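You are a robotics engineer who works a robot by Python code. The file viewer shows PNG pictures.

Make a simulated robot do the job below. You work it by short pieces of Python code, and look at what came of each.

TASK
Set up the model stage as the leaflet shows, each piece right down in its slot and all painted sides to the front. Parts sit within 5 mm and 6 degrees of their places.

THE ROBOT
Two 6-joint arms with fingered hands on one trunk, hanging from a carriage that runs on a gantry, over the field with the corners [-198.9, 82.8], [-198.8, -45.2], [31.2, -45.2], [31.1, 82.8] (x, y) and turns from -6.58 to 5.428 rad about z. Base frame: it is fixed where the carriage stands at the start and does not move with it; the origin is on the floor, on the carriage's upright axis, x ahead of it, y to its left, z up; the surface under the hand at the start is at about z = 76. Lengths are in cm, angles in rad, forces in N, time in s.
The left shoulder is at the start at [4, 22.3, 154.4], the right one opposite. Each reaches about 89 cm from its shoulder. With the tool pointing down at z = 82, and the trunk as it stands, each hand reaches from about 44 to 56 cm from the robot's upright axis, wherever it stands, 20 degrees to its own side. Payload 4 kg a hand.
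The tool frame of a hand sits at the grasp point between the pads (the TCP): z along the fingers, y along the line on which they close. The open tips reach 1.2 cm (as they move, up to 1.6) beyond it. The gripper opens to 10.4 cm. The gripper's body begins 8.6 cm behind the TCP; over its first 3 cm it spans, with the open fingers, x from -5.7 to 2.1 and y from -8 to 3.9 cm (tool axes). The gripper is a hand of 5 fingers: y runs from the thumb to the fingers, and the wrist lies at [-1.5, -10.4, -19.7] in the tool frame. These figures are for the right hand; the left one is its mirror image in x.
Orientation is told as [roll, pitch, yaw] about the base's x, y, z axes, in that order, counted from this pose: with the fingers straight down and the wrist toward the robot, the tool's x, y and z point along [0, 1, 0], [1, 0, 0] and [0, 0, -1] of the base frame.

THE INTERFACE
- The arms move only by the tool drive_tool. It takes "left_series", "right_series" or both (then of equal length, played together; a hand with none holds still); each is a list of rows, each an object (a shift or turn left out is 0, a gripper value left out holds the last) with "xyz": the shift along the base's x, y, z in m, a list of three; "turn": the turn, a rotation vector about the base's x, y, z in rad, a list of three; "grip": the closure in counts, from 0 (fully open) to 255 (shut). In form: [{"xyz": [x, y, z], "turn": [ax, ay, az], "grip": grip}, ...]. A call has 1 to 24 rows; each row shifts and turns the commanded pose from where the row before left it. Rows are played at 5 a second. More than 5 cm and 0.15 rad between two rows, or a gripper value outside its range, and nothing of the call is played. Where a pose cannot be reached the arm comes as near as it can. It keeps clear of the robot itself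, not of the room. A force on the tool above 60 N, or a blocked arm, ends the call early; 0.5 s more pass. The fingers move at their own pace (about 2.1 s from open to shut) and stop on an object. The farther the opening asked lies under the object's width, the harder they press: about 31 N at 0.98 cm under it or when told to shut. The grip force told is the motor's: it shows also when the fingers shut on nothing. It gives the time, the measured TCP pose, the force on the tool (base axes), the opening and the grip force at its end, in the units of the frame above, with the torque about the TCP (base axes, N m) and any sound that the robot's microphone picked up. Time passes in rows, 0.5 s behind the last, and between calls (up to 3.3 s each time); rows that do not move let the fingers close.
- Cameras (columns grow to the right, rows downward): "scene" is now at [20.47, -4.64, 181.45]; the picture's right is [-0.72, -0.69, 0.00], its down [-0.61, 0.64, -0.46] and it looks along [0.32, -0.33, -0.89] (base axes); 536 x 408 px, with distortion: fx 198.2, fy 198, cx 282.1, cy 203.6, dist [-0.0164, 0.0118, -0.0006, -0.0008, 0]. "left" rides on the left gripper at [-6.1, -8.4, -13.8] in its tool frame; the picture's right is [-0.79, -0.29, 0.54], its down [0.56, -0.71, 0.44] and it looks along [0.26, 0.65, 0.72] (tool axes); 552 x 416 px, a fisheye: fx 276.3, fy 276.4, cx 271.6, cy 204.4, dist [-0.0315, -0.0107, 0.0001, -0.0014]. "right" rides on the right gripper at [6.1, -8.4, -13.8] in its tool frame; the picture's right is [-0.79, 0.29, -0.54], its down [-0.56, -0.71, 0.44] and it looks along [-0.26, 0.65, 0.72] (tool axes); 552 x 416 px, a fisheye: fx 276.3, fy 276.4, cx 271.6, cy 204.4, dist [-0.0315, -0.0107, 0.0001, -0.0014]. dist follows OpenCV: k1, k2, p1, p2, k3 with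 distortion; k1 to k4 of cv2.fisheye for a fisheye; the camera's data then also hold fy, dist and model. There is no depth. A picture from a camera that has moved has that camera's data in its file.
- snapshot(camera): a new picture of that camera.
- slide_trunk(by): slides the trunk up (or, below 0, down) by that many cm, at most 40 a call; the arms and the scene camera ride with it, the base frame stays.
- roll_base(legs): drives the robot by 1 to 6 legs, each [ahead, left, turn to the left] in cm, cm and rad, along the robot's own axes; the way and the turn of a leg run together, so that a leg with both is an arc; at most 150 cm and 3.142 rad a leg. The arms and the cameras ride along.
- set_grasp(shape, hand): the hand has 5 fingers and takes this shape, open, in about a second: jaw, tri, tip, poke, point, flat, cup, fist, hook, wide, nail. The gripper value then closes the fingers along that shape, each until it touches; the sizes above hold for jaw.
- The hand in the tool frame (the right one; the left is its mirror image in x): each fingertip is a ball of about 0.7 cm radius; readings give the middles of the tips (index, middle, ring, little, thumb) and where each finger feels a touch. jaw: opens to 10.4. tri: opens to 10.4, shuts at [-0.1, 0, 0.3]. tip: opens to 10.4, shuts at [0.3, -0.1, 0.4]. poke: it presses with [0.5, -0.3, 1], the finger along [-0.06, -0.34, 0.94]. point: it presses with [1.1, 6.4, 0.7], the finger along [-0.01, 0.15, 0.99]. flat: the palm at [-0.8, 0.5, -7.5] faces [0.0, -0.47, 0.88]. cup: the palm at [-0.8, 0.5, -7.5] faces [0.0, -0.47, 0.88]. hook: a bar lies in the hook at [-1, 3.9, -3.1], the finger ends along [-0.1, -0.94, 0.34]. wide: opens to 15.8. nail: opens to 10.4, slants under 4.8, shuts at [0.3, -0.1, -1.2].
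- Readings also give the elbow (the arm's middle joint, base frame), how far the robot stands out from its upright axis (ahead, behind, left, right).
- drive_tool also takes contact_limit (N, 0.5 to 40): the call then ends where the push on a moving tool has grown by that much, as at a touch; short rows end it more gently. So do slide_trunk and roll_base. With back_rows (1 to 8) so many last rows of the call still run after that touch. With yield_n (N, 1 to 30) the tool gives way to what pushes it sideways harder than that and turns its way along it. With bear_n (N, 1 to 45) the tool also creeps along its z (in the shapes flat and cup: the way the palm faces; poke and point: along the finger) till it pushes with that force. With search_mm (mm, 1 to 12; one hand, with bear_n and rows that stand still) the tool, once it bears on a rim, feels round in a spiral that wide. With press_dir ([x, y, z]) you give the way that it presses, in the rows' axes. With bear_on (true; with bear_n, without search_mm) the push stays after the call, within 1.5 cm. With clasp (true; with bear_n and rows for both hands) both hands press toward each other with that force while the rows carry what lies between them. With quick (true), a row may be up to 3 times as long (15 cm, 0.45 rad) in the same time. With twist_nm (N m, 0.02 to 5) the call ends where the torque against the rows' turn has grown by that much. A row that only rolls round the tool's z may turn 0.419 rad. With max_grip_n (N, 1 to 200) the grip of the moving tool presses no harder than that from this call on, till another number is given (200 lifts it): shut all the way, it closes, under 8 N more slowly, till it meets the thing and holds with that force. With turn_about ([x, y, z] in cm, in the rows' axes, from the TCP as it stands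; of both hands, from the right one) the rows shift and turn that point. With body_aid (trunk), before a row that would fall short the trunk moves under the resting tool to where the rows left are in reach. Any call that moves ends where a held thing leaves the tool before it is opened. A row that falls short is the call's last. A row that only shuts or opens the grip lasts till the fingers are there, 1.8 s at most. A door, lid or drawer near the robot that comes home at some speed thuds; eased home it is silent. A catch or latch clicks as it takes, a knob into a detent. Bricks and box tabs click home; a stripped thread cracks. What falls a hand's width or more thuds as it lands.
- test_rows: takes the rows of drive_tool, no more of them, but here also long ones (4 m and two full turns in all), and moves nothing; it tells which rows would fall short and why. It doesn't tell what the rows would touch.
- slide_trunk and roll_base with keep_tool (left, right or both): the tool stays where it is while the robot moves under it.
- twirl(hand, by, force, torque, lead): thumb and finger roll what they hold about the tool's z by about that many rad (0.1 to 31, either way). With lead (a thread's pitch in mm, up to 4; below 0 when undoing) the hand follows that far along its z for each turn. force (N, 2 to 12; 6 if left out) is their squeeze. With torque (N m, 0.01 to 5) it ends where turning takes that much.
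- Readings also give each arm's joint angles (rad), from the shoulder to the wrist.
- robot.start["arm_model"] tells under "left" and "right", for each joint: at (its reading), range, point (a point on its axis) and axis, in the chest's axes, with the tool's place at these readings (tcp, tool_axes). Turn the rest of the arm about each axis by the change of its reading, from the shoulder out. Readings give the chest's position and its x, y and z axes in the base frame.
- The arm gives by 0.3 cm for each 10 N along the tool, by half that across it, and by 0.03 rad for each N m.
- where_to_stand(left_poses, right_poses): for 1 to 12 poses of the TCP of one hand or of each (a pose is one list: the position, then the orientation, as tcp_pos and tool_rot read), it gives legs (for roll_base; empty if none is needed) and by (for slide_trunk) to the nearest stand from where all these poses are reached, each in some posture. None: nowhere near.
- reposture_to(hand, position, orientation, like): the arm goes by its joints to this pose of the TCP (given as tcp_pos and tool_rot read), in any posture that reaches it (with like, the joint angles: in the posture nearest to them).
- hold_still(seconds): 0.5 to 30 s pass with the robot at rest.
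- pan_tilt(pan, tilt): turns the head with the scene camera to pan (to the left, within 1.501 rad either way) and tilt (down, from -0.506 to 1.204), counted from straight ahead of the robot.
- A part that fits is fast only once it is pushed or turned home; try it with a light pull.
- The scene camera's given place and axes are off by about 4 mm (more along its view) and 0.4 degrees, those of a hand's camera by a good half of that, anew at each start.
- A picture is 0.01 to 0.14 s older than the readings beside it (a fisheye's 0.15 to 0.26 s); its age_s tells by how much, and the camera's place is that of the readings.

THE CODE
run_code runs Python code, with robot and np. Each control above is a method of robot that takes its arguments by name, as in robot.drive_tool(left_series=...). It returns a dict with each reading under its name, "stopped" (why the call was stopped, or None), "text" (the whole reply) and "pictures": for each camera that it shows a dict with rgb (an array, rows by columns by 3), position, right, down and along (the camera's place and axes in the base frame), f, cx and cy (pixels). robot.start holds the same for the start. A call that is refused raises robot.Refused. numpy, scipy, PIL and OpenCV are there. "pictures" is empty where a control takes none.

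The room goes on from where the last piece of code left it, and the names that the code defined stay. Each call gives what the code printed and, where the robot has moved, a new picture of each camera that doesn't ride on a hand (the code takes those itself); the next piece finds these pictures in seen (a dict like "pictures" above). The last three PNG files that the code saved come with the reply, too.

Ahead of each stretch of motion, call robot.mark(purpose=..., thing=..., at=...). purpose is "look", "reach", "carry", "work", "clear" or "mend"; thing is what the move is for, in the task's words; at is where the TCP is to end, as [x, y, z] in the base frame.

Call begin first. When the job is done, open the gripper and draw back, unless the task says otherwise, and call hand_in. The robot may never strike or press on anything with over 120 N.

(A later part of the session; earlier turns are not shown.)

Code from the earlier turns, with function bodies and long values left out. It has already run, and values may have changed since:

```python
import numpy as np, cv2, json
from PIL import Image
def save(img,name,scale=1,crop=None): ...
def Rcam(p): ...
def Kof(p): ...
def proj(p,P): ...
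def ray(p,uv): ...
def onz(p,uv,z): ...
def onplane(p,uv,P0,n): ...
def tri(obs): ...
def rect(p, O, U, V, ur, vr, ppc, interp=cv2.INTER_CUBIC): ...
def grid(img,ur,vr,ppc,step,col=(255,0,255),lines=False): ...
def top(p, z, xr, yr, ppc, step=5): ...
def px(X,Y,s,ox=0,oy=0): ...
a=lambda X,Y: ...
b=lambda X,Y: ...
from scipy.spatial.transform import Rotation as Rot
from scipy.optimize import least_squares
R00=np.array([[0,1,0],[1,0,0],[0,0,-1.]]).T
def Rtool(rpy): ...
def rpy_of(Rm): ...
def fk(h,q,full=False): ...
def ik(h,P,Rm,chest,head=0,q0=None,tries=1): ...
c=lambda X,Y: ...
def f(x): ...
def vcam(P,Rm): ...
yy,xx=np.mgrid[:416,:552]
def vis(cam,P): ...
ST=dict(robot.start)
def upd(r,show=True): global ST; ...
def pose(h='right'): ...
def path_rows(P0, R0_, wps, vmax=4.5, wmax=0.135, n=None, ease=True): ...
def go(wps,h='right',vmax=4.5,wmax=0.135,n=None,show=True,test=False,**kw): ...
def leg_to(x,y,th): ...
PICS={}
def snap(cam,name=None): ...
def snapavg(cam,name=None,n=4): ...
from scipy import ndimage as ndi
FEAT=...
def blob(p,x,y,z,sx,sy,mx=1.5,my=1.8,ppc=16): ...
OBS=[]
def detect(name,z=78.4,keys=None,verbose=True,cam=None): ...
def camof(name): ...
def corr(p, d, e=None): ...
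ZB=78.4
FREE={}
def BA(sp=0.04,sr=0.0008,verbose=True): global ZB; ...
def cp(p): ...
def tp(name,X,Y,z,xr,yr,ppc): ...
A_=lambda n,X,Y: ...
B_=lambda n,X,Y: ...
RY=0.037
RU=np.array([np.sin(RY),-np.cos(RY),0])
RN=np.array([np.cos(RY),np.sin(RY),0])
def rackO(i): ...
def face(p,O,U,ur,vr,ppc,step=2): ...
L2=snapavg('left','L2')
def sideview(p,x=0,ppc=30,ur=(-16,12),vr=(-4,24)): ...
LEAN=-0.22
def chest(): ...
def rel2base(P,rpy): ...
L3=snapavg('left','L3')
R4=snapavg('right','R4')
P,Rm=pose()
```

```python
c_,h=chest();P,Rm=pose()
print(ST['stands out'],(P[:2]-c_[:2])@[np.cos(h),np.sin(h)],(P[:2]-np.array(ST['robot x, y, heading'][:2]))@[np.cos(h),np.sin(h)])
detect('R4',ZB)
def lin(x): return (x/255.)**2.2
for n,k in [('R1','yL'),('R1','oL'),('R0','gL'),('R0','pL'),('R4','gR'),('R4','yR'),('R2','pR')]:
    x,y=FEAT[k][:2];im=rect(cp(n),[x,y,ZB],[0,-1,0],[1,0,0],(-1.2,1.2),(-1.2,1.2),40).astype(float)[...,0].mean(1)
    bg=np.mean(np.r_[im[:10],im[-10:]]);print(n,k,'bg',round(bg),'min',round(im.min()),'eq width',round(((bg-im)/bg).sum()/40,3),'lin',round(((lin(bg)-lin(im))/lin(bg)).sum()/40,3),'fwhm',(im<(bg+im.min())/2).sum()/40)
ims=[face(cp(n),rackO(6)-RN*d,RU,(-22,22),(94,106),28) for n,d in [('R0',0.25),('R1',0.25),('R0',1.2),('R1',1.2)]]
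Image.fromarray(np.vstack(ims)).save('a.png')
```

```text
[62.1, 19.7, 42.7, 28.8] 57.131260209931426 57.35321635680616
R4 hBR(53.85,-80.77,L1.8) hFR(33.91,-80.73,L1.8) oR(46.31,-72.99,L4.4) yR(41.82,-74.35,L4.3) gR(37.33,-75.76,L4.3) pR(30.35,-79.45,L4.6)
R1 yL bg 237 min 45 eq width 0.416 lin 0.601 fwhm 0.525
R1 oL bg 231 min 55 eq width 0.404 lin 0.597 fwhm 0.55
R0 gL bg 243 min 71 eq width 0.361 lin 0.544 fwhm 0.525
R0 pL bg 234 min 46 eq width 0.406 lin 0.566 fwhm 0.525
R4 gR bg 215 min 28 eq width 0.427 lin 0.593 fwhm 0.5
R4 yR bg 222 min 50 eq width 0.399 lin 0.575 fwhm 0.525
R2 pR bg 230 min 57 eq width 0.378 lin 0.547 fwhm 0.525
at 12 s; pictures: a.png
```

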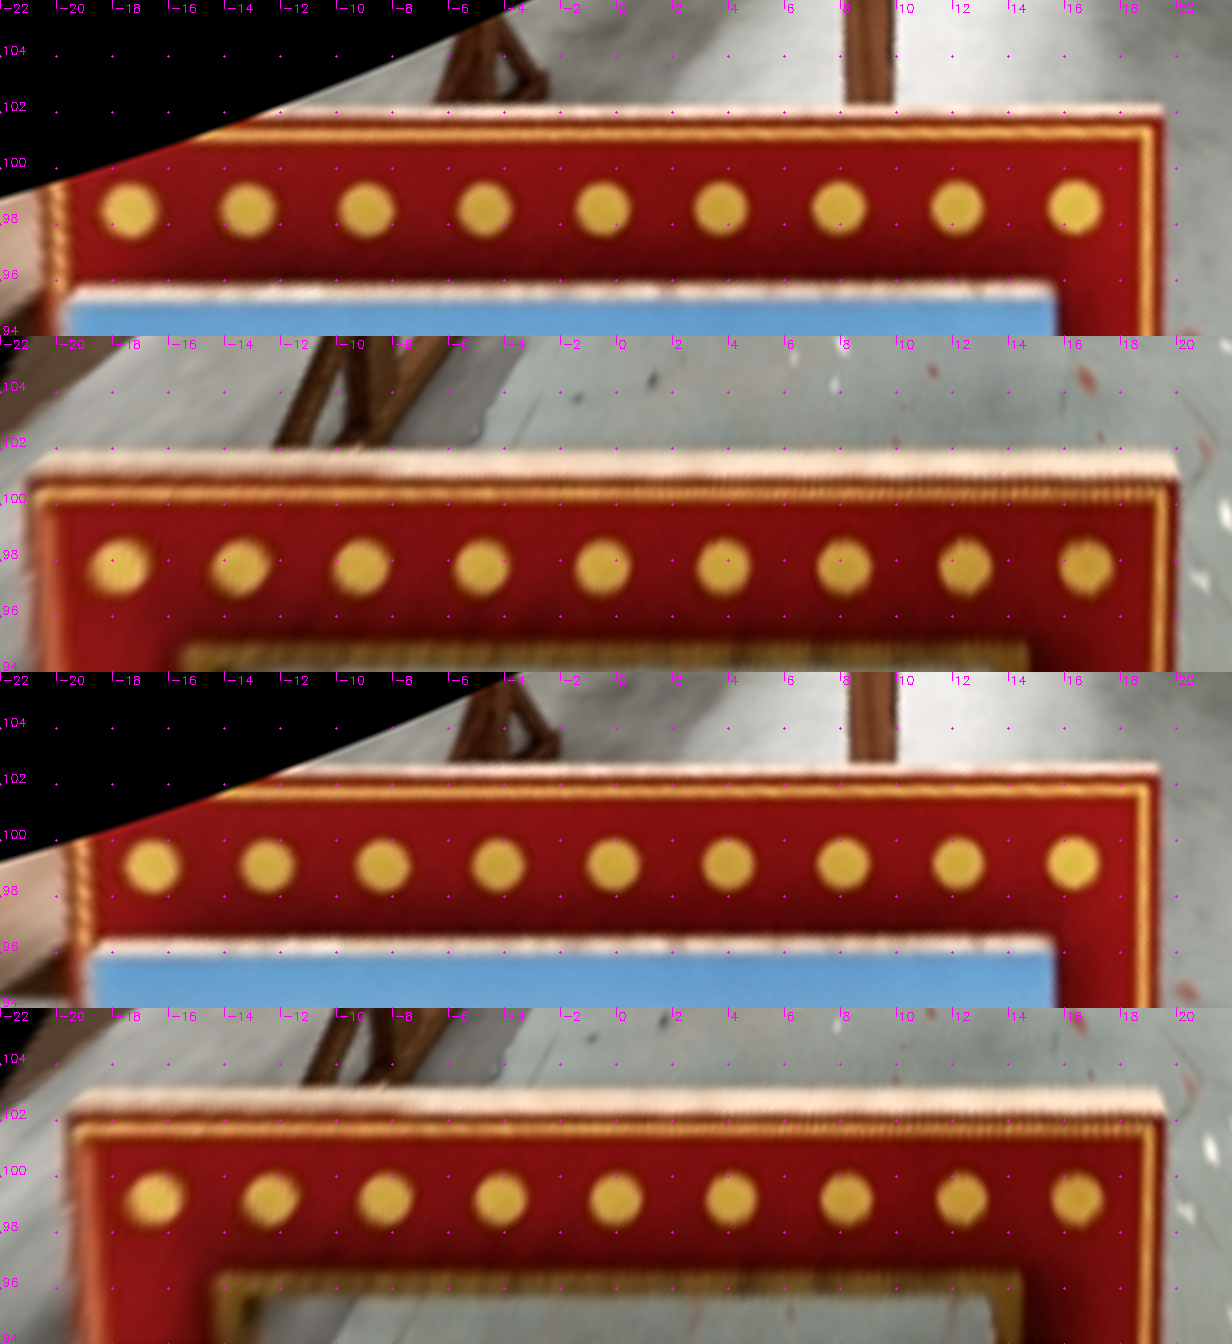

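```python
robot.mark(purpose='reach',thing='sky backdrop',at=[51.8,-19.2,97.0])
upd(robot.roll_base(legs=[leg_to(-7,2,0.03)]))
upd(robot.slide_trunk(by=-11))
print(ST['chest position'],ST['trunk travel left (down, up)'])
R5=snapavg('right','R5');L4=snapavg('left','L4')
save(R5['rgb'],'a.png',2);save(L4['rgb'],'b.png',1.5)
ims=[face(cp('R5'),rackO(5)-RN*0.72,RU,(-22,22),(90,104),28)]
Image.fromarray(np.vstack(ims)).save('c.png')
```

```text
t 15.1 stopped None | R [50.84, -18.06, 118.87] [0.001, -0.219, 0.027] F [0.8, 0.1, -0.6] T [0.03, -0.02, -0.01] w 2.28 gf 0.1 | base [-7.08, 2.03, 0.03]
t 17.0 stopped None | R [50.81, -18.02, 108.01] [0.001, -0.219, 0.027] F [0.2, 1.2, 0.4] T [-0.02, -0.04, 0.05] w 2.28 gf 0.0 | base [-7.1, 2.07, 0.03]
[-7.03, 2.15, 143.42] [-60.7, 19.3]
at 17 s; pictures: scene, a.png, b.png, c.png
```

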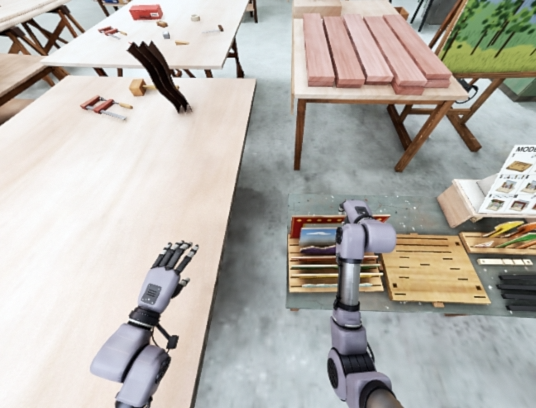

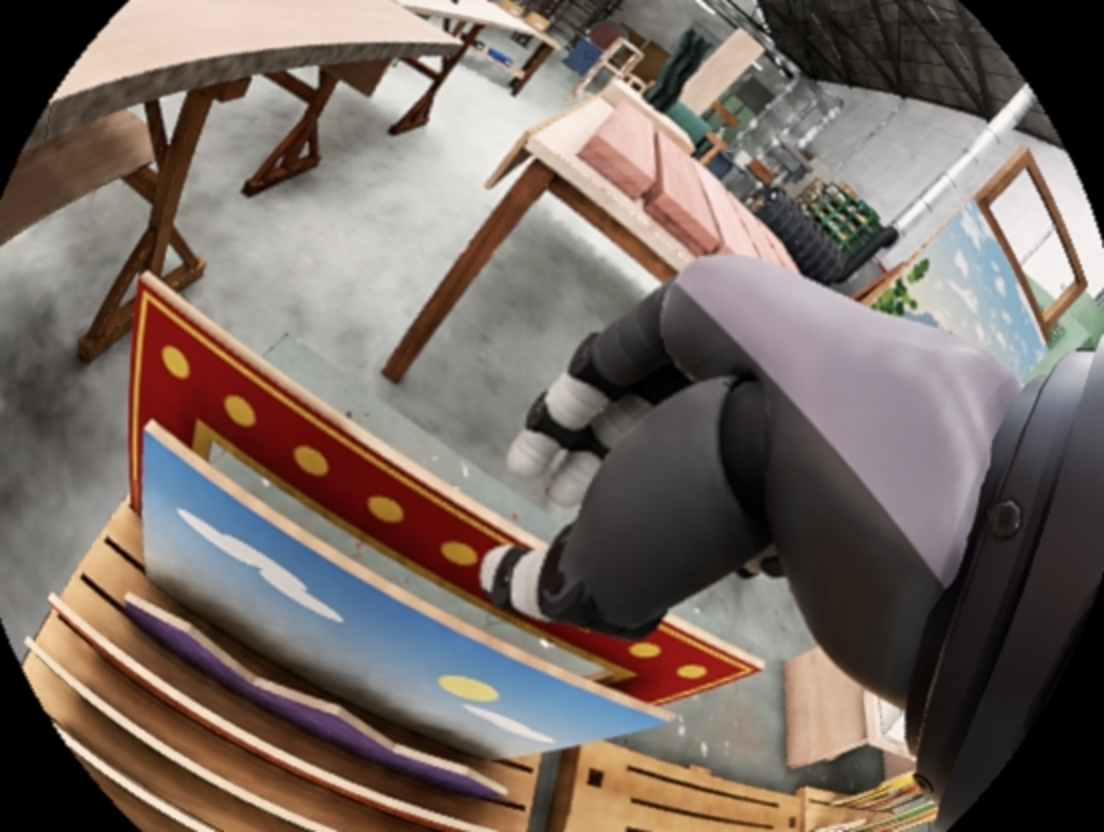

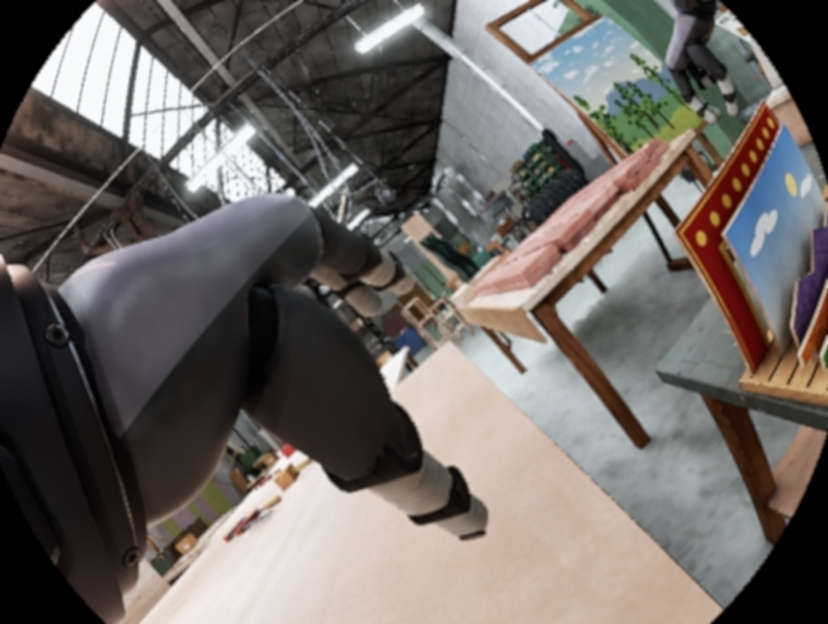

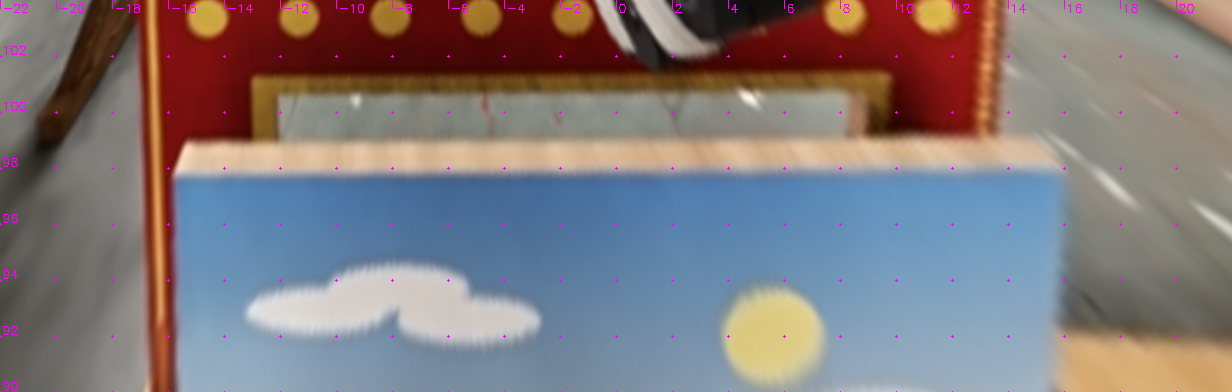

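```python
def cblob(p,P0,U,V,half,fn,ppc=25,amin=0,amax=1e9):
    im=rect(p,P0,U,V,(-half,half),(-half,half),ppc).astype(float);d=fn(im)
    lo,hi=np.percentile(d,20),np.percentile(d,97)
    lab,n=ndi.label(d>(lo+hi)/2);best=None
    for i in range(1,n+1):
        m=lab==i
        if m[0].any() or m[-1].any() or m[:,0].any() or m[:,-1].any(): continue
        A=m.sum()/ppc**2
        if A<amin or A>amax: continue
        cy_,cx_=ndi.center_of_mass(m);u=-half+cx_/ppc;v=half-cy_/ppc
        if best is None or np.hypot(u,v)<best[0]: best=(np.hypot(u,v),np.array(P0)+u*np.array(U)+v*np.array(V),A)
    return best
Z=np.array([0,0,1.])
def addfree(key,P0,names,half,fn,amin,amax,U=RU,V=Z,sig=0.3):
    obs=[]
    for n in names:
        p=cp(n);b_=cblob(p,P0,U,V,half,fn,amin=amin,amax=amax)
        if b_: obs.append((n,proj(p,b_[1])[0]))
    if len(obs)>=2:
        X,res=tri([(cp(n),uv) for n,uv in obs]);FREE[key]=X
        for n,uv in obs: OBS.append((n,key,uv,sig))
        print(key,X,[n for n,_ in obs],res)
addfree('sun',rackO(5)-RN*0.6+RU*5.3+Z*92,['R0','R1','R5'],3.0,lambda im:im[...,0]-im[...,2],7,13)
for i in range(9):
    names=['R0','R1']+(['R5'] if i in(0,1,2,3,7,8) else [])+(['L4'] if i<6 else [])
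    addfree(f'dot{i}',rackO(6)-RN*1.15+RU*(-16.5+4.1*i)+Z*99,names,1.8,lambda im:im[...,1],1.8,4)
detect('R5',ZB,keys=['hBL','hBR'])
BA(sp=0.06,sr=0.0015)
```

```text
sun [ 51.71 -24.52  92.36] ['R0', 'R1', 'R5'] [array([0.2, 0.1]), array([-0.4,  0.3]), array([ 0.3, -0.5])]
dot0 [54.06 -2.69 99.27] ['R0', 'R1', 'R5', 'L4'] [array([ 0.1, -0. ]), array([-0.8,  1.2]), array([1. , 0.5]), array([-1. , -0.1])]
dot1 [54.23 -6.76 99.26] ['R0', 'R1', 'R5', 'L4'] [array([0.1, 0. ]), array([-0.8,  1.1]), array([1. , 0.6]), array([-0.9, -0. ])]
dot2 [ 54.4  -10.84  99.25] ['R0', 'R1', 'R5', 'L4'] [array([0. , 0.1]), array([-0.7,  1.1]), array([1. , 0.6]), array([-0.9,  0. ])]
dot3 [ 54.56 -14.92  99.26] ['R0', 'R1', 'R5', 'L4'] [array([0.1, 0.2]), array([-0.7,  1.1]), array([0.8, 0.6]), array([-0.9,  0. ])]
dot4 [ 55.01 -18.9   99.11] ['R0', 'R1'] [array([0.2, 0.1]), array([-0.2, -0.1])]
dot5 [ 55.15 -23.02  99.14] ['R0', 'R1'] [array([0.3, 0.2]), array([-0.3, -0.2])]
dot6 [ 55.28 -27.13  99.17] ['R0', 'R1'] [array([0.3, 0.2]), array([-0.3, -0.2])]
dot7 [ 55.32 -31.26  99.24] ['R0', 'R1', 'R5'] [array([0.3, 0.2]), array([-0.5,  0.1]), array([ 0.2, -0.4])]
dot8 [ 55.45 -35.34  99.28] ['R0', 'R1', 'R5'] [array([0.3, 0.2]), array([-0.6,  0.1]), array([ 0.2, -0.4])]
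R5 hBL(54.00,-44.92,L1.9) hBR(53.96,-80.44,L1.3)
L1 rms 0.12 pe [-0.02  0.01 -0.01] [ 0.5  0.8 -0.3]
L4 rms 0.03 pe [0.02 0.02 0.01] [ 0.  -0.3  0.8]
R0 rms 0.09 pe [-0.02 -0.06  0.  ] [ 0.1  0.3 -1. ]
R1 rms 0.07 pe [-0.03  0.06 -0.01] [-1.3  0.8  3. ]
R2 rms 0.1 pe [-0.02  0.02 -0.  ] [0.6 0.5 0.1]
R4 rms 0.06 pe [ 0.05 -0.01  0.01] [-0.3 -2.3 -0. ]
R5 rms 0.04 pe [ 0.02 -0.03  0.01] [ 0.  -0.4 -0.7]
S0 rms 0.1 pe [-0.   -0.   -0.01] [0.4 0.2 0.1]
S1 rms 0.1 pe [ 0.   -0.    0.01] [-0.  -0.2 -0.3]
scene [ 0.03 -0.04  0.22] [-3.5 -0.5  3. ] sd [0.26 0.27 0.32] [2.9 2.6 2.6]
right [ 0.07  0.16 -0.07] [-0.4  0.5 -0.6] sd [0.15 0.17 0.23] [2.  2.1 1.6]
left [-0.05  0.1  -0.13] [-5.   0.2  0.1] sd [0.17 0.19 0.24] [4.5 2.7 2.6]
z 79.45 sd [0.26 0.23 0.19]
{'boat': (43.3, -61.52), 'gL': (37.32, -50.21), 'gR': (37.3, -75.85), 'hBL': (53.92, -45.22), 'hBR': (53.88, -80.86), 'hFL': (33.88, -45.2), 'hFR': (33.87, -80.81), 'oL': (46.32, -53.0), 'oR': (46.3, -73.04), 'pL': (30.31, -46.5), 'pR': (30.3, -79.53), 'yL': (41.81, -51.59), 'yR': (41.8, -74.41)}
dot0 [54.12 -2.64 99.13]
dot1 [54.29 -6.72 99.13]
dot2 [ 54.47 -10.8   99.12]
dot3 [ 54.62 -14.9   99.14]
dot4 [ 54.78 -18.99  99.14]
dot5 [ 54.94 -23.08  99.15]
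dot6 [ 55.09 -27.17  99.17]
dot7 [ 55.26 -31.27  99.16]
dot8 [ 55.4  -35.35  99.18]
sun [ 51.66 -24.55  92.29]
at 17 s; pictures: none, as the robot has not moved
```

```python
def Ry(lean,yaw=0,roll=0):
    return Rot.from_euler('z',yaw).as_matrix()@Rot.from_euler('x',roll).as_matrix()@Rot.from_euler('y',-lean).as_matrix()@R00
Rg=Ry(0.45,RY)
G=np.array([51.25,-19.05,96.9])
go([(G+[-0.1,0,4.5],Rg,211)],vmax=3)
r=go([(G,Rg)],vmax=1.2,contact_limit=4)
p=snap('right','R6');save(p['rgb'],'a.png',2);print(ST['right_fingertips'],ST['stands out'])
p=snap('left');save(p['rgb'],'b.png',4,(400,0,552,260))
```

```text
t 18.3 stopped None | R [51.1, -19.2, 101.29] [-0.002, -0.452, 0.038] F [1.0, 0.2, 0.5] T [0.03, 0.0, 0.0] w 1.72 gf 0.1 | base [-7.1, 2.07, 0.03]
   extra {"right joints allow a turn about the tool's z of": [0.175, -2.443]}
t 20.5 stopped None | R [51.45, -19.01, 97.0] [-0.002, -0.452, 0.038] F [-0.3, 1.0, -0.2] T [-0.02, 0.0, -0.02] w 1.83 gf 0.1 | base [-7.1, 2.07, 0.03]
   extra {"right joints allow a turn about the tool's z of": [0.349, -2.967]}
[[0.68, 1.65, 0.41], [-1.0, 1.59, 0.45], [-2.56, -0.62, -5.51], [-4.22, -1.03, -6.17], [-0.04, -1.67, 0.34]] [61.5, 19.7, 42.7, 29.2]
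at 21 s; pictures: scene, a.png, b.png
```

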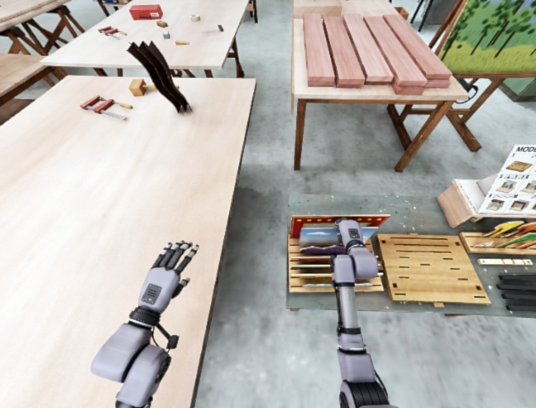

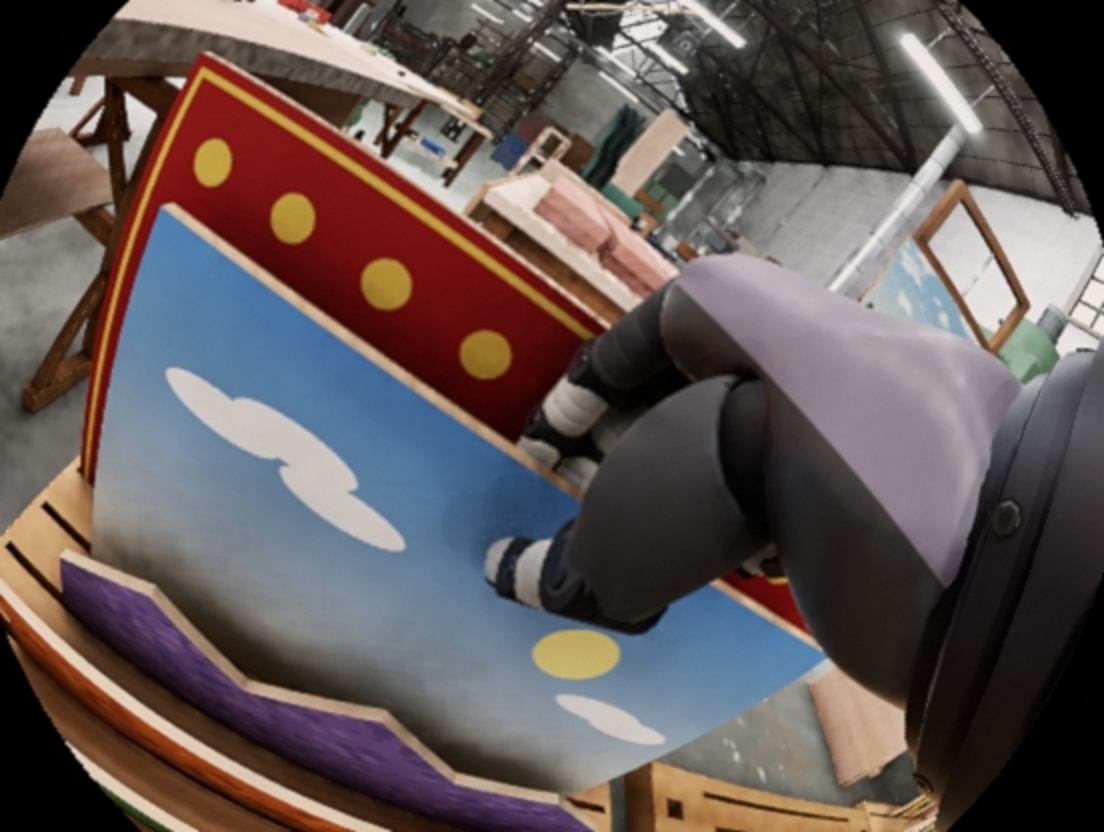

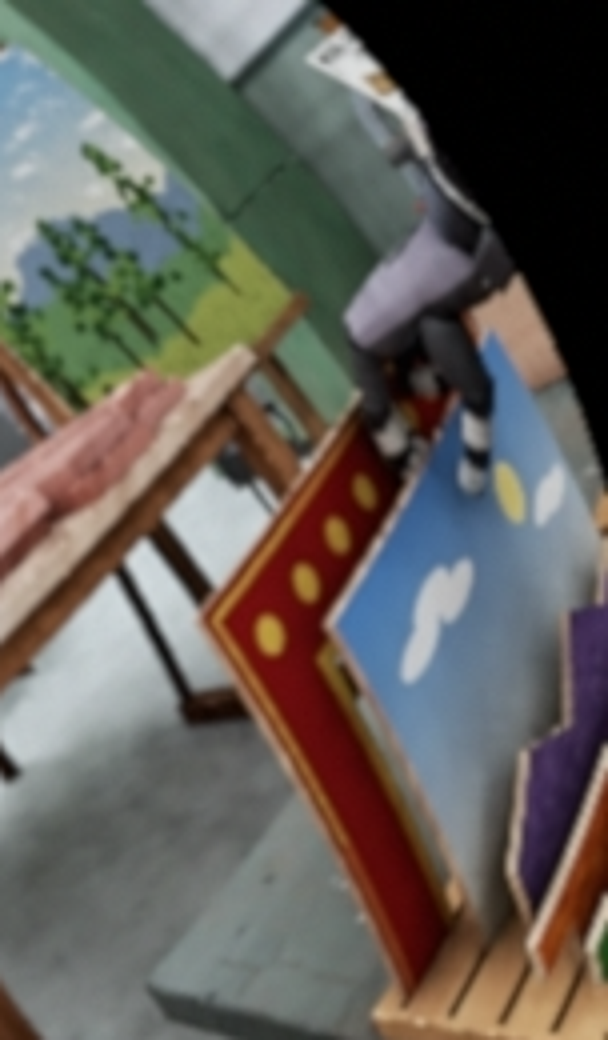

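```python
def grip(g,h='right',**kw): return upd(robot.drive_tool(**{h+'_series':[{'grip':int(g)}]},**kw))
def touch(): return {k:v for k,v in ST.items() if 'touch' in k}
r=grip(255,max_grip_n=12);print(r['text'])
p=snap('right','R7')
robot.mark(purpose='carry',thing='sky backdrop',at=[56.2,-63,98])
P,Rm=pose()
r=go([(P+[-0.1,0,2.5],),(P+[-0.3,0,5.5],)],vmax=1.2)
print(ST['right_fingertips'])
p=snap('right','R8');save(p['rgb'],'a.png',2)
p=snap('left','L8');save(p['rgb'],'b.png',4,(400,0,552,260))
```

```text
t 22.0 stopped None | R [51.42, -18.96, 96.93] [-0.002, -0.449, 0.039] F [-1.0, 0.1, -0.2] T [0.02, 0.06, 0.03] w 0.37 gf 12.1 | base [-7.1, 2.07, 0.03]
   extra {'left_mean force': [-0.11, -0.02, -0.38], 'right_mean force': [-0.02, -0.19, 0.18], 'right_touch': [[0.66, 0.37, 0.3], [-1.04, 0.41, 0.23], None, None, [0.01, -0.41, 0.44]], "right joints allow a turn about the tool's z of": [0.349, -2.967]}
t: 22.0
left_tcp_pos: [31.62, 30.16, 113.2]
left_tool_rot: [0.171, -0.82, -0.372]
left_ft_force: [-0.7, 0.3, 0.6]
left_mean force: [-0.11, -0.02, -0.38]
left_wrist_torque: [0.01, -0.03, 0.01]
left_gripper_width: 10.36
left_gripper_force: 0.1
left_shape: jaw
left_fingertips: [[-1.14, 5.82, 0.29], [1.01, 5.9, 0.4], [3.09, 5.96, -0.06], [5.42, 5.52, -1.79], [-0.01, -5.92, 0.23]]
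left_joint angles: [-0.646, 0.403, 0.0, 2.416, 0.185, -0.25, 0.019]
left_elbow: [-20.99, 37.64, 116.27]
right_tcp_pos: [51.42, -18.96, 96.93]
right_tool_rot: [-0.002, -0.449, 0.039]
right_ft_force: [-1.0, 0.1, -0.2]
right_mean force: [-0.02, -0.19, 0.18]
right_wrist_torque: [0.02, 0.06, 0.03]
right_gripper_width: 0.37
right_gripper_force: 12.1
right_shape: tri
right_fingertips: [[0.59, 0.8, 0.4], [-1.01, 0.88, 0.38], [-2.65, -0.71, -5.97], [-4.22, -1.06, -6.62], [0.07, -0.96, 0.23]]
right_touch: [[0.66, 0.37, 0.3], [-1.04, 0.41, 0.23], -, -, [0.01, -0.41, 0.44]]
right_joint angles: [0.049, -0.113, 0.0, 1.646, -0.093, -0.6, -0.026]
right_elbow: [2.29, -15.89, 109.51]
right joints allow a turn about the tool's z of: [0.349, -2.967]
trunk travel left (down, up): [-60.7, 19.3]
robot x, y, heading: [-7.1, 2.07, 0.03]
stands out: [61.0, 19.7, 42.7, 29.2]
chest position: [-7.04, 2.16, 143.41]
chest axes: [[0.9995, 0.0321, 0.0], [-0.0321, 0.9995, 0.0], [0.0, 0.0, 1.0]]
head pan, tilt: [0.0, 1.0]
t 23.6 stopped None | R [51.02, -18.87, 102.48] [0.0, -0.449, 0.038] F [-0.1, -0.6, -2.6] T [0.0, 0.02, 0.0] w 0.32 gf 12.0 | base [-7.1, 2.07, 0.03]
   extra {'right_touch': [[0.73, 0.43, 0.23], [-1.03, 0.3, 0.15], None, None, [-0.01, -0.36, 0.41]], "right joints allow a turn about the tool's z of": [0.175, -2.269]}
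[[0.59, 0.8, 0.4], [-1.02, 0.72, 0.43], [-2.66, -0.51, -6.66], [-4.26, -0.82, -7.13], [0.07, -0.96, 0.23]]
at 24 s; pictures: scene, a.png, b.png
```

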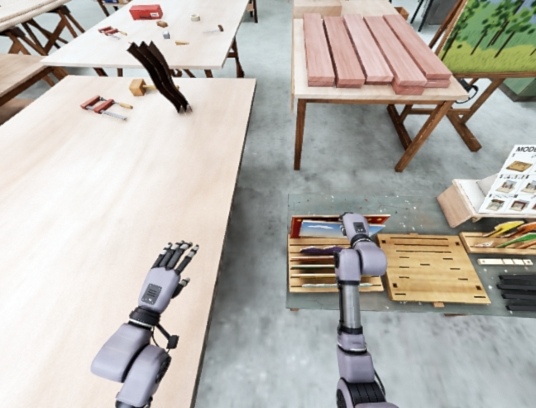

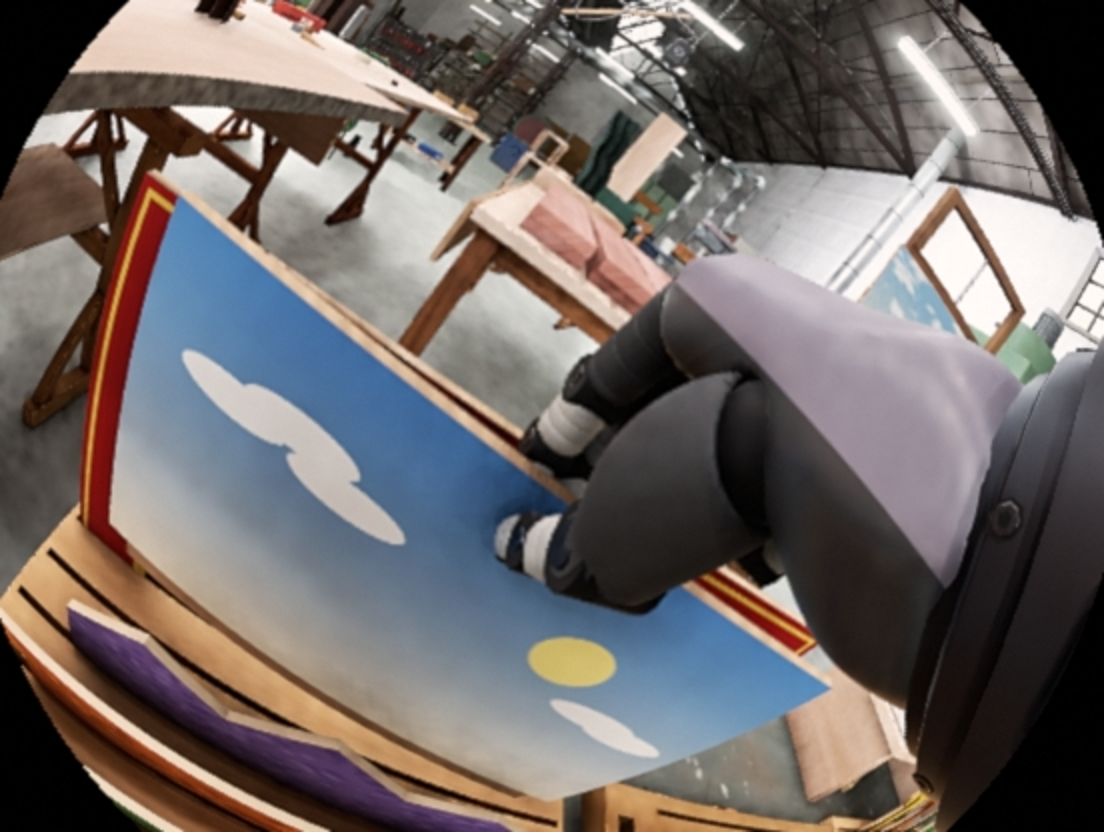

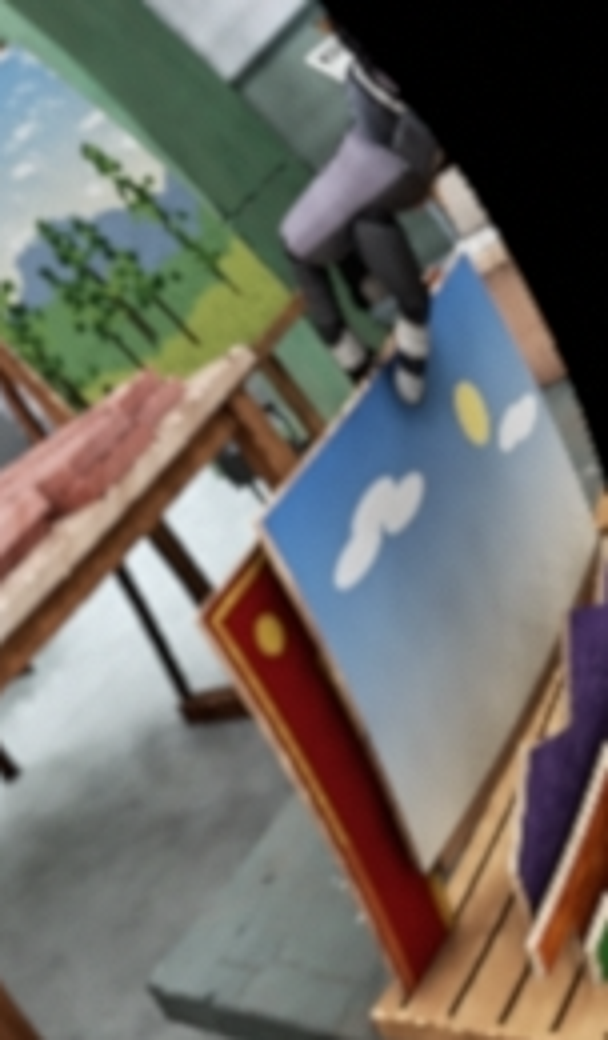

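```python
def addobs(key,name,half,fn,amin,amax,U=RU,V=Z,sig=0.4):
    p=cp(name);b_=cblob(p,FREE[key],U,V,half,fn,amin=amin,amax=amax)
    if b_: OBS.append((name,key,proj(p,b_[1])[0],sig));print(key,name,b_[1]-FREE[key])
addobs('sun','R6',2.6,lambda im:im[...,0]-im[...,2],7,13)
for i in range(4): addobs(f'dot{i}','R6',1.8,lambda im:im[...,1],1.8,4)
detect('R6',ZB,keys=['hBL'])
BA(sp=0.1,sr=0.002)
tl=0.044
SV=Z*np.cos(tl)-RN*np.sin(tl)
SO=FREE['sun']
def prect(p,O,U,V,ur,vr,ppc,step=2): return grid(rect(p,O,U,V,ur,vr,ppc),ur,vr,ppc,step)
Image.fromarray(prect(cp('R6'),SO,RU,SV,(-23,13),(-17,8),36)).save('a.png')
```

```text
sun R6 [ 0.   -0.1   0.08]
dot0 R6 [ 0.   -0.08  0.04]
dot1 R6 [ 0.   -0.08  0.05]
dot2 R6 [ 0.   -0.08  0.06]
dot3 R6 [ 0.   -0.08  0.05]
R6 hBL(54.11,-45.29,L1.8)
L1 rms 0.13 pe [-0.03  0.02 -0.02] [ 0.8  0.9 -0.2]
L4 rms 0.03 pe [0.03 0.03 0.01] [-0.1 -0.4  0.9]
R0 rms 0.09 pe [-0.02 -0.1   0.02] [-0.   0.2 -0.9]
R1 rms 0.07 pe [-0.05  0.07 -0.02] [-2.1  0.6  2.7]
R2 rms 0.1 pe [-0.02  0.03  0.  ] [ 0.7  0.4 -0.1]
R4 rms 0.05 pe [ 0.07 -0.02  0.01] [-0.3 -1.6  0. ]
R5 rms 0.04 pe [ 0.02 -0.08  0.02] [-0.1 -0.3 -0.8]
R6 rms 0.04 pe [ 0.01  0.02 -0.02] [0.5 0.  0.1]
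S0 rms 0.1 pe [-0.   -0.01 -0.01] [0.4 0.3 0.1]
S1 rms 0.1 pe [0.   0.   0.01] [ 0.2 -0.2 -0.4]
scene [ 0.03 -0.04  0.17] [-3.2 -0.4  2.9] sd [0.26 0.27 0.32] [3.  2.7 2.8]
right [ 0.06  0.12 -0.12] [-0.4  0.6 -0.6] sd [0.15 0.16 0.21] [2.2 2.1 1.7]
left [-0.04  0.08 -0.12] [-3.   0.1  0.1] sd [0.17 0.17 0.24] [3.8 2.7 2.6]
z 79.57 sd [0.24 0.22 0.19]
{'boat': (43.27, -61.51), 'gL': (37.3, -50.2), 'gR': (37.29, -75.83), 'hBL': (53.88, -45.21), 'hBR': (53.84, -80.84), 'hFL': (33.86, -45.19), 'hFR': (33.86, -80.78), 'oL': (46.29, -52.99), 'oR': (46.27, -73.02), 'pL': (30.3, -46.49), 'pR': (30.29, -79.5), 'yL': (41.79, -51.57), 'yR': (41.77, -74.38)}
dot0 [54.09 -2.67 99.2 ]
dot1 [54.26 -6.75 99.21]
dot2 [ 54.42 -10.83  99.22]
dot3 [ 54.58 -14.92  99.23]
dot4 [ 54.73 -19.    99.24]
dot5 [ 54.9  -23.09  99.25]
dot6 [ 55.05 -27.17  99.26]
dot7 [ 55.22 -31.27  99.26]
dot8 [ 55.36 -35.34  99.28]
sun [ 51.61 -24.55  92.41]
at 24 s; pictures: a.png
```

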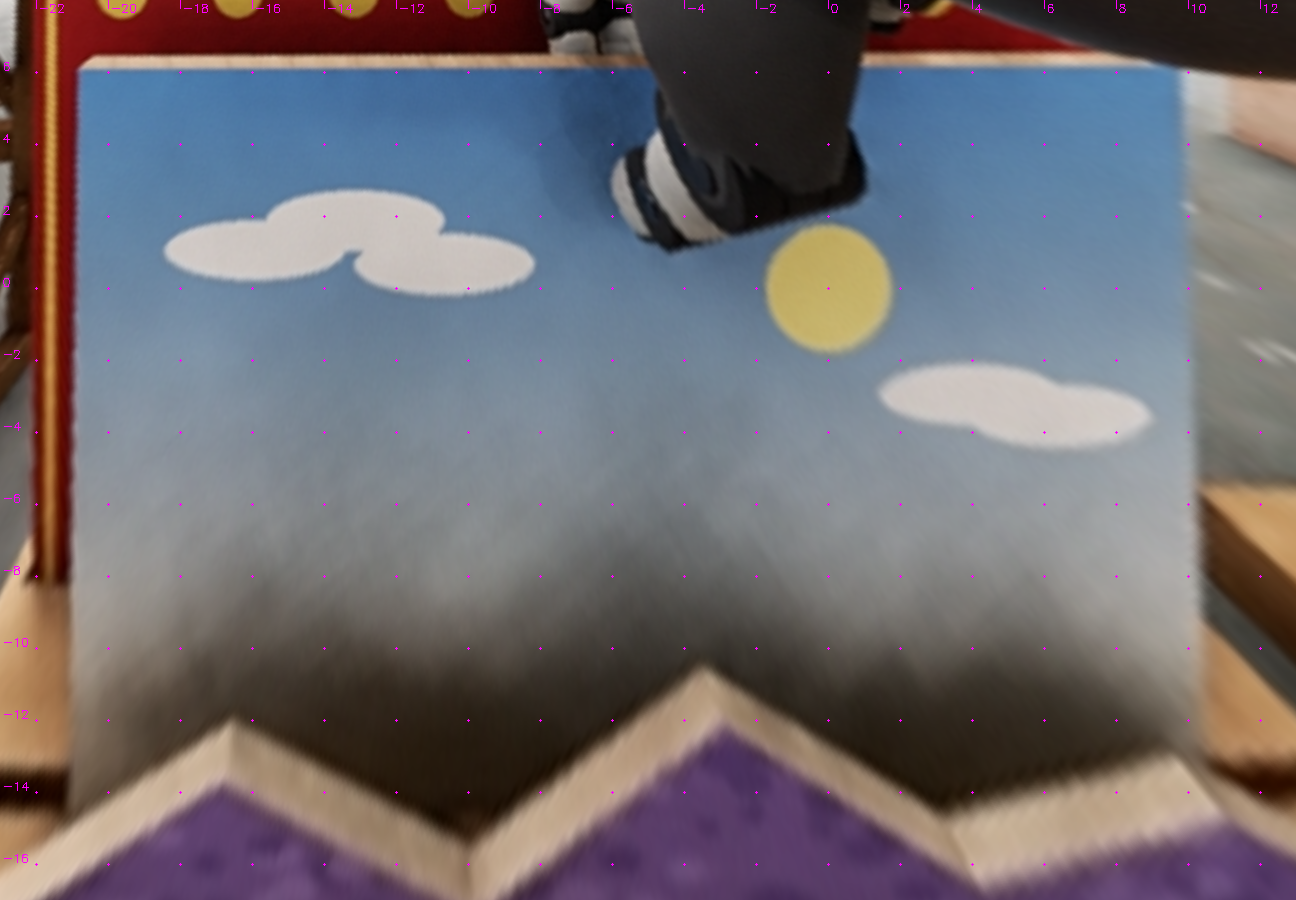

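```python
def seg(a_,b_,step=0.5,trim=0.2):
    a_=np.array(a_,float);b_=np.array(b_,float);L=np.linalg.norm(b_-a_);t=(b_-a_)/L
    s=np.linspace(trim,L-trim,max(2,int((L-2*trim)/step)+1))
    return np.c_[a_+s[:,None]*t,np.tile(t,(len(s),1))]
def contour_model(c_,step=6):
    c_=ndi.gaussian_filter1d(np.array(c_,float),2,axis=0,mode='wrap');t=np.roll(c_,-3,0)-np.roll(c_,3,0);t/=np.linalg.norm(t,axis=1)[:,None]
    return np.c_[c_,t][::step]
# a frame F=(O,Rm): columns U (right), V (up), N (toward the robot)
def F2w(F,uv,w=0):
    uv=np.atleast_2d(uv);return F[0]+uv[:,:1]*F[1][:,0]+uv[:,1:2]*F[1][:,1]+w*F[1][:,2]
def mkF(O,yaw=0,tilt=0,roll=0):
    B=np.array([[0,-1,0],[0,0,1],[-1,0,0.]]).T
    return (np.array(O,float),Rot.from_euler('z',yaw).as_matrix()@Rot.from_euler('y',-tilt).as_matrix()@Rot.from_euler('x',roll).as_matrix()@B)
def Fang(F):
    B=np.array([[0,-1,0],[0,0,1],[-1,0,0.]]).T
    r_,p_,y_=Rot.from_matrix(F[1]@B.T).as_euler('xyz');return np.array([y_,-p_,r_])
def Fd(F,x): return (F[0]+x[:3],Rot.from_rotvec(x[3:6]).as_matrix()@F[1])
HMASK=np.zeros((416,552),np.uint8)
poly=np.array([(485,545),(500,505),(545,505),(560,490),(510,450),(520,420),(575,350),(665,275),(720,248),(850,290),(980,340),(1030,380),(1104,340),(1104,832),(930,832),(900,760),(898,710),(845,680),(795,620),(770,595),(720,580),(670,615),(640,630),(560,610),(490,575)])/2
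cv2.fillPoly(HMASK,[poly.astype(np.int32)],1);HMASK[np.hypot(xx-271.6,yy-204.4)>272]=1
def edges(p,P3,T3,k=4,thr=10):
    uv=proj(p,P3);t=proj(p,P3+0.05*T3)-uv;t/=np.linalg.norm(t,axis=1)[:,None];n=np.c_[-t[:,1],t[:,0]]
    s=np.arange(-k,k+.01,0.25);img=p['rgb'].astype(np.float32);H,W=img.shape[:2]
    prof=0
    for o in(-1,0,1):
        g=(uv[:,None]+s[None,:,None]*n[:,None]+o*t[:,None]).astype(np.float32)
        prof=prof+cv2.remap(img,g[...,0],g[...,1],cv2.INTER_CUBIC)/3
    gm=np.linalg.norm(ndi.gaussian_filter1d(prof,2,axis=1,order=1,mode='nearest'),axis=2)*4
    off=np.zeros(len(uv));ok=np.zeros(len(uv),bool)
    for i in range(len(uv)):
        x,y=int(round(uv[i,0])),int(round(uv[i,1]))
        if not(3<=x<W-3 and 3<=y<H-3): continue
        if p.get('cam','right')=='right' and p['model']=='fisheye' and HMASK[y,x]: continue
        g=gm[i];j=np.nonzero((g[1:-1]>=g[:-2])&(g[1:-1]>g[2:])&(g[1:-1]>max(thr,0.35*g.max())))[0]+1
        if not len(j): continue
        j=j[np.argmin(abs(s[j]))];d=0.5*(g[j-1]-g[j+1])/(g[j-1]-2*g[j]+g[j+1]);off[i]=s[j]+0.25*d;ok[i]=True
    return uv+off[:,None]*n,n,ok
def fitF(ps,F,M,ks=(5,3,2,2),thr=8,prior=None,verbose=True):
    if not isinstance(ps,list): ps=[ps]
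    F0=F
    for k in ks:
        T3=M[:,2:3]*F[1][:,0]+M[:,3:4]*F[1][:,1]
        E=[edges(p,F2w(F,M),T3,k,thr) for p in ps]
        def f(x):
            G_=Fd(F,x);r=[((proj(p,F2w(G_,M[ok]))-e[ok])*n[ok]).sum(1)/0.3 for p,(e,n,ok) in zip(ps,E) if ok.any()]
            if prior is not None: r.append(np.r_[G_[0]-F0[0],Rot.from_matrix(G_[1]@F0[1].T).as_rotvec()]/prior)
            return np.concatenate(r)
        r=least_squares(f,np.zeros(6),loss='cauchy',x_scale=[1,1,1,.05,.05,.05]);F=Fd(F,r.x)
    if verbose: print('fit n',[int(e[2].sum()) for e in E],'med res px',round(float(np.median(abs(r.fun))*0.3),2),'O',F[0],'yaw,tilt,roll',np.round(Fang(F),4).tolist())
    return F
def pnp(p,F,pts,uvs):
    r=least_squares(lambda x:(proj(p,F2w(Fd(F,x),np.array(pts,float)))-np.array(uvs)).ravel(),np.zeros(6));print('pnp res',r.fun.round(1));return Fd(F,r.x)
def frect(p,F,ur,vr,ppc,step=2,M=None):
    im=prect(p,F[0],F[1][:,0],F[1][:,1],ur,vr,ppc,step)
    if M is not None:
        for m in M: cv2.circle(im,(int(round((m[0]-ur[0])*ppc)),int(round((vr[1]-m[1])*ppc))),1,(0,255,0),-1)
    return im
# sky model
Fs=mkF(SO-RU*5.5+Z*6.1-RN*0.17,RY,0.027)
MS=np.vstack([seg((-15.5,0),(15.5,0)),seg((-15.5,0),(-15.5,-19)),seg((15.5,0),(15.5,-19))])
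Fs=fitF(cp('R6'),Fs,MS,ks=(3,2,2))
ur,vr,ppc=(-15,15),(-12,-2),30
im=rect(cp('R6'),Fs[0],Fs[1][:,0],Fs[1][:,1],ur,vr,ppc)
cs,_=cv2.findContours((im[...,0]>158).astype(np.uint8),cv2.RETR_EXTERNAL,cv2.CHAIN_APPROX_NONE)
MP=[]
for c_ in cs:
    A=cv2.contourArea(c_)/ppc**2
    if A>8:
        c_=c_[:,0,:]/ppc;c_=np.c_[ur[0]+c_[:,0],vr[1]-c_[:,1]];print(A,c_.mean(0));MP.append(contour_model(c_,10))
MSKY=np.vstack([MS]+MP)
F8=pnp(cp('R8'),mkF(Fs[0]+[0,0,5.5],RY,0.15),[(-15.5,0),(15.5,0),(5.5,-6.1),(-13.0,-5.1)],[b(178,196),b(830,690),b(572,662),b(183,352)])
F8=fitF(cp('R8'),F8,MSKY)
Image.fromarray(frect(cp('R8'),F8,(-18,18),(-25,2),36,M=MSKY)).save('a.png')
```

```text
fit n [119] med res px 0.07 O [ 51.28 -19.12  98.46] yaw,tilt,roll [0.0382, 0.0223, -0.0023]
12.235 [10.64 -9.31]
8.943888888888889 [ 5.46 -6.1 ]
17.539444444444445 [-7.81 -4.93]
pnp res [-0.2 -0.7  0.3  0.  -0.6 -0.2  0.5  0.9]
fit n [269] med res px 0.11 O [ 50.52 -19.11 103.96] yaw,tilt,roll [-0.0403, 0.1029, 0.0226]
at 24 s; pictures: a.png
```

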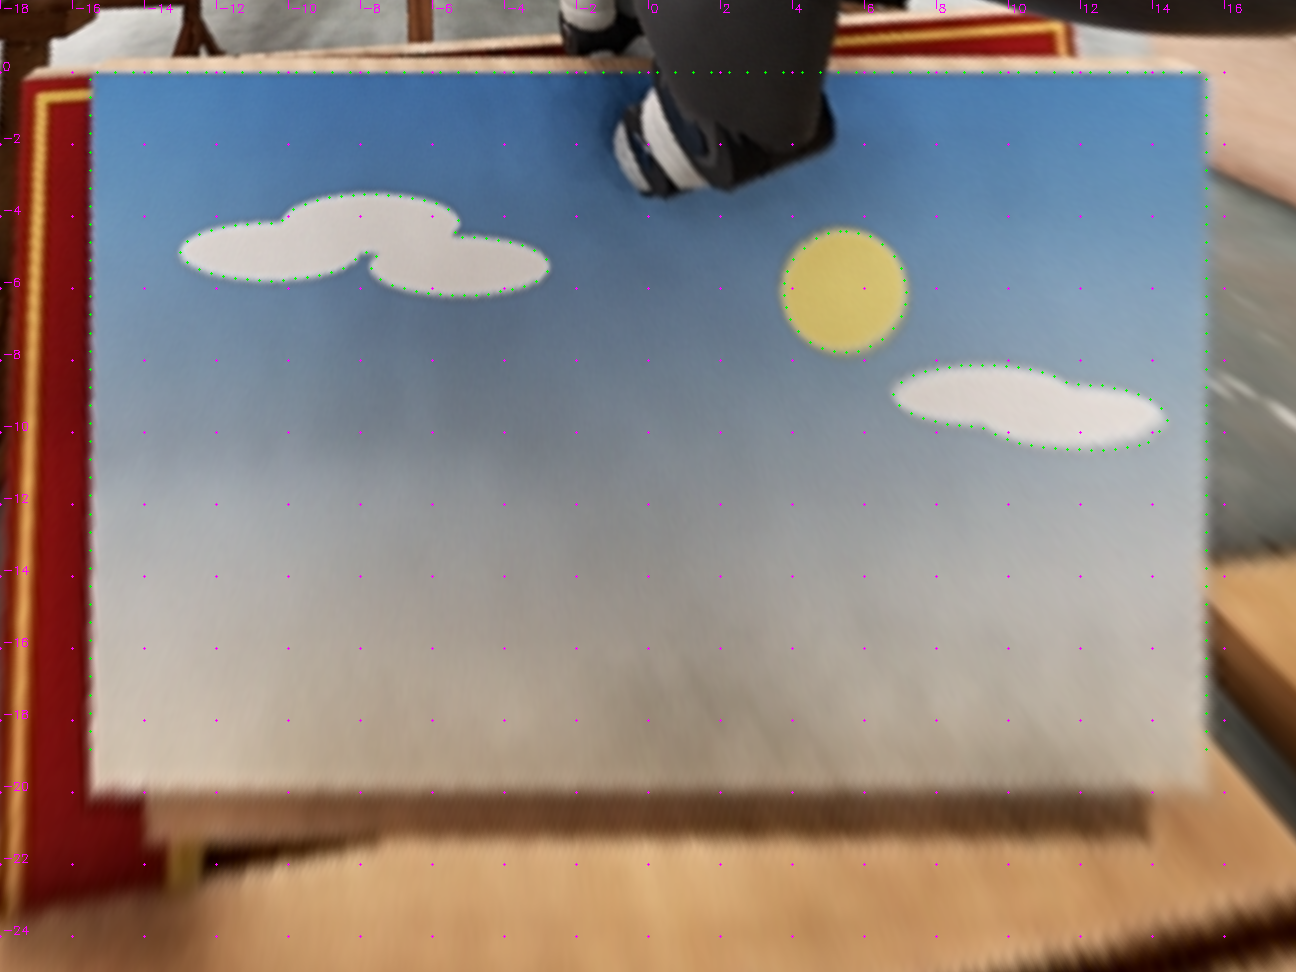

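```python
def held(F,p):  # plate frame in the tool frame
    P,Rm=p['tcp'];return (Rm.T@(F[0]-P),Rm.T@F[1])
def tool_for(H,Ft): 
    Rm=Ft[1]@H[1].T;return Ft[0]-Rm@H[0],Rm
def plate_now(H): 
    P,Rm=pose();return (P+Rm@H[0],Rm@H[1])
H=held(F8,PICS['R8'])
P,Rm=tool_for(H,mkF([51.9,-19.1,104.6],0.015,0.0))
print(P,rpy_of(Rm))
go([(P,Rm)],vmax=1,wmax=0.04)
p=snap('right','R9');F9=fitF(cp('R9'),plate_now(H),MSKY,ks=(8,5,3,2,2));H9=held(F9,p)
print('slip',H9[0]-H[0],Rot.from_matrix(H9[1]@H[1].T).as_rotvec().round(4).tolist(),ST['right_fingertips'])
def ridge(p,x,ys,z,half=1.2):
    out=[]
    for y in ys:
        im=rect(p,[x,y,z],[0,-1,0],[1,0,0],(-.8,.8),(-half,half),30).astype(float)[...,0].mean(1)
        bg=np.mean(np.r_[im[:8],im[-8:]]);d=np.clip(bg-im-0.25*(bg-im.min()),0,None)
        out.append((y,round(x+half-(d*np.arange(len(d))).sum()/max(d.sum(),1e-6)/30,2),int(bg-im.min())))
    return out
for x in (56.2,52.8,49.4):
    print(x,'R1',ridge(cp('R1'),x,[-64,-68,-72,-75],ZB),'R4',ridge(cp('R4'),x,[-70,-73,-75],ZB),'R0',ridge(cp('R0'),x,[-52,-55],ZB))
Image.fromarray(top(cp('R1'),ZB,(44,60),(-86,-40),28,1)).save('a.png')
```

```text
[ 52.23 -18.87 103.07] [-0.02 -0.34  0.1 ]
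t 24.8 stopped None | R [52.17, -18.92, 103.0] [-0.013, -0.348, 0.1] F [-0.1, -0.7, -2.1] T [0.03, -0.04, 0.0] w 0.34 gf 11.9 | base [-7.1, 2.07, 0.03]
   extra {'right_touch': [[0.66, 0.4, 0.2], [-1.04, 0.17, 0.23], None, None, [0.05, -0.44, 0.41]], "right joints allow a turn about the tool's z of": [0.175, -2.269]}
fit n [270] med res px 0.12 O [ 51.77 -19.22 104.5 ] yaw,tilt,roll [0.0139, 0.0668, 0.0115]
slip [-0.05 -0.08  0.  ] [-0.0641, 0.0022, 0.0053] [[0.59, 0.8, 0.4], [-1.02, 0.72, 0.43], [-2.66, -0.51, -6.66], [-4.26, -0.82, -7.13], [0.07, -0.96, 0.23]]
56.2 R1 [(-64, np.float64(56.12), 134), (-68, np.float64(56.12), 148), (-72, np.float64(56.11), 128), (-75, np.float64(56.12), 120)] R4 [(-70, np.float64(56.04), 162), (-73, np.float64(56.02), 159), (-75, np.float64(56.01), 157)] R0 [(-52, np.float64(56.08), 129), (-55, np.float64(56.08), 104)]
52.8 R1 [(-64, np.float64(52.74), 143), (-68, np.float64(52.71), 122), (-72, np.float64(52.71), 117), (-75, np.float64(52.69), 120)] R4 [(-70, np.float64(52.67), 145), (-73, np.float64(52.66), 145), (-75, np.float64(52.66), 148)] R0 [(-52, np.float64(52.7), 133), (-55, np.float64(52.72), 124)]
49.4 R1 [(-64, np.float64(49.37), 148), (-68, np.float64(49.4), 154), (-72, np.float64(49.39), 137), (-75, np.float64(49.39), 143)] R4 [(-70, np.float64(49.38), 165), (-73, np.float64(49.37), 162), (-75, np.float64(49.38), 158)] R0 [(-52, np.float64(49.4), 133), (-55, np.float64(49.4), 118)]
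at 25 s; pictures: scene, a.png
```

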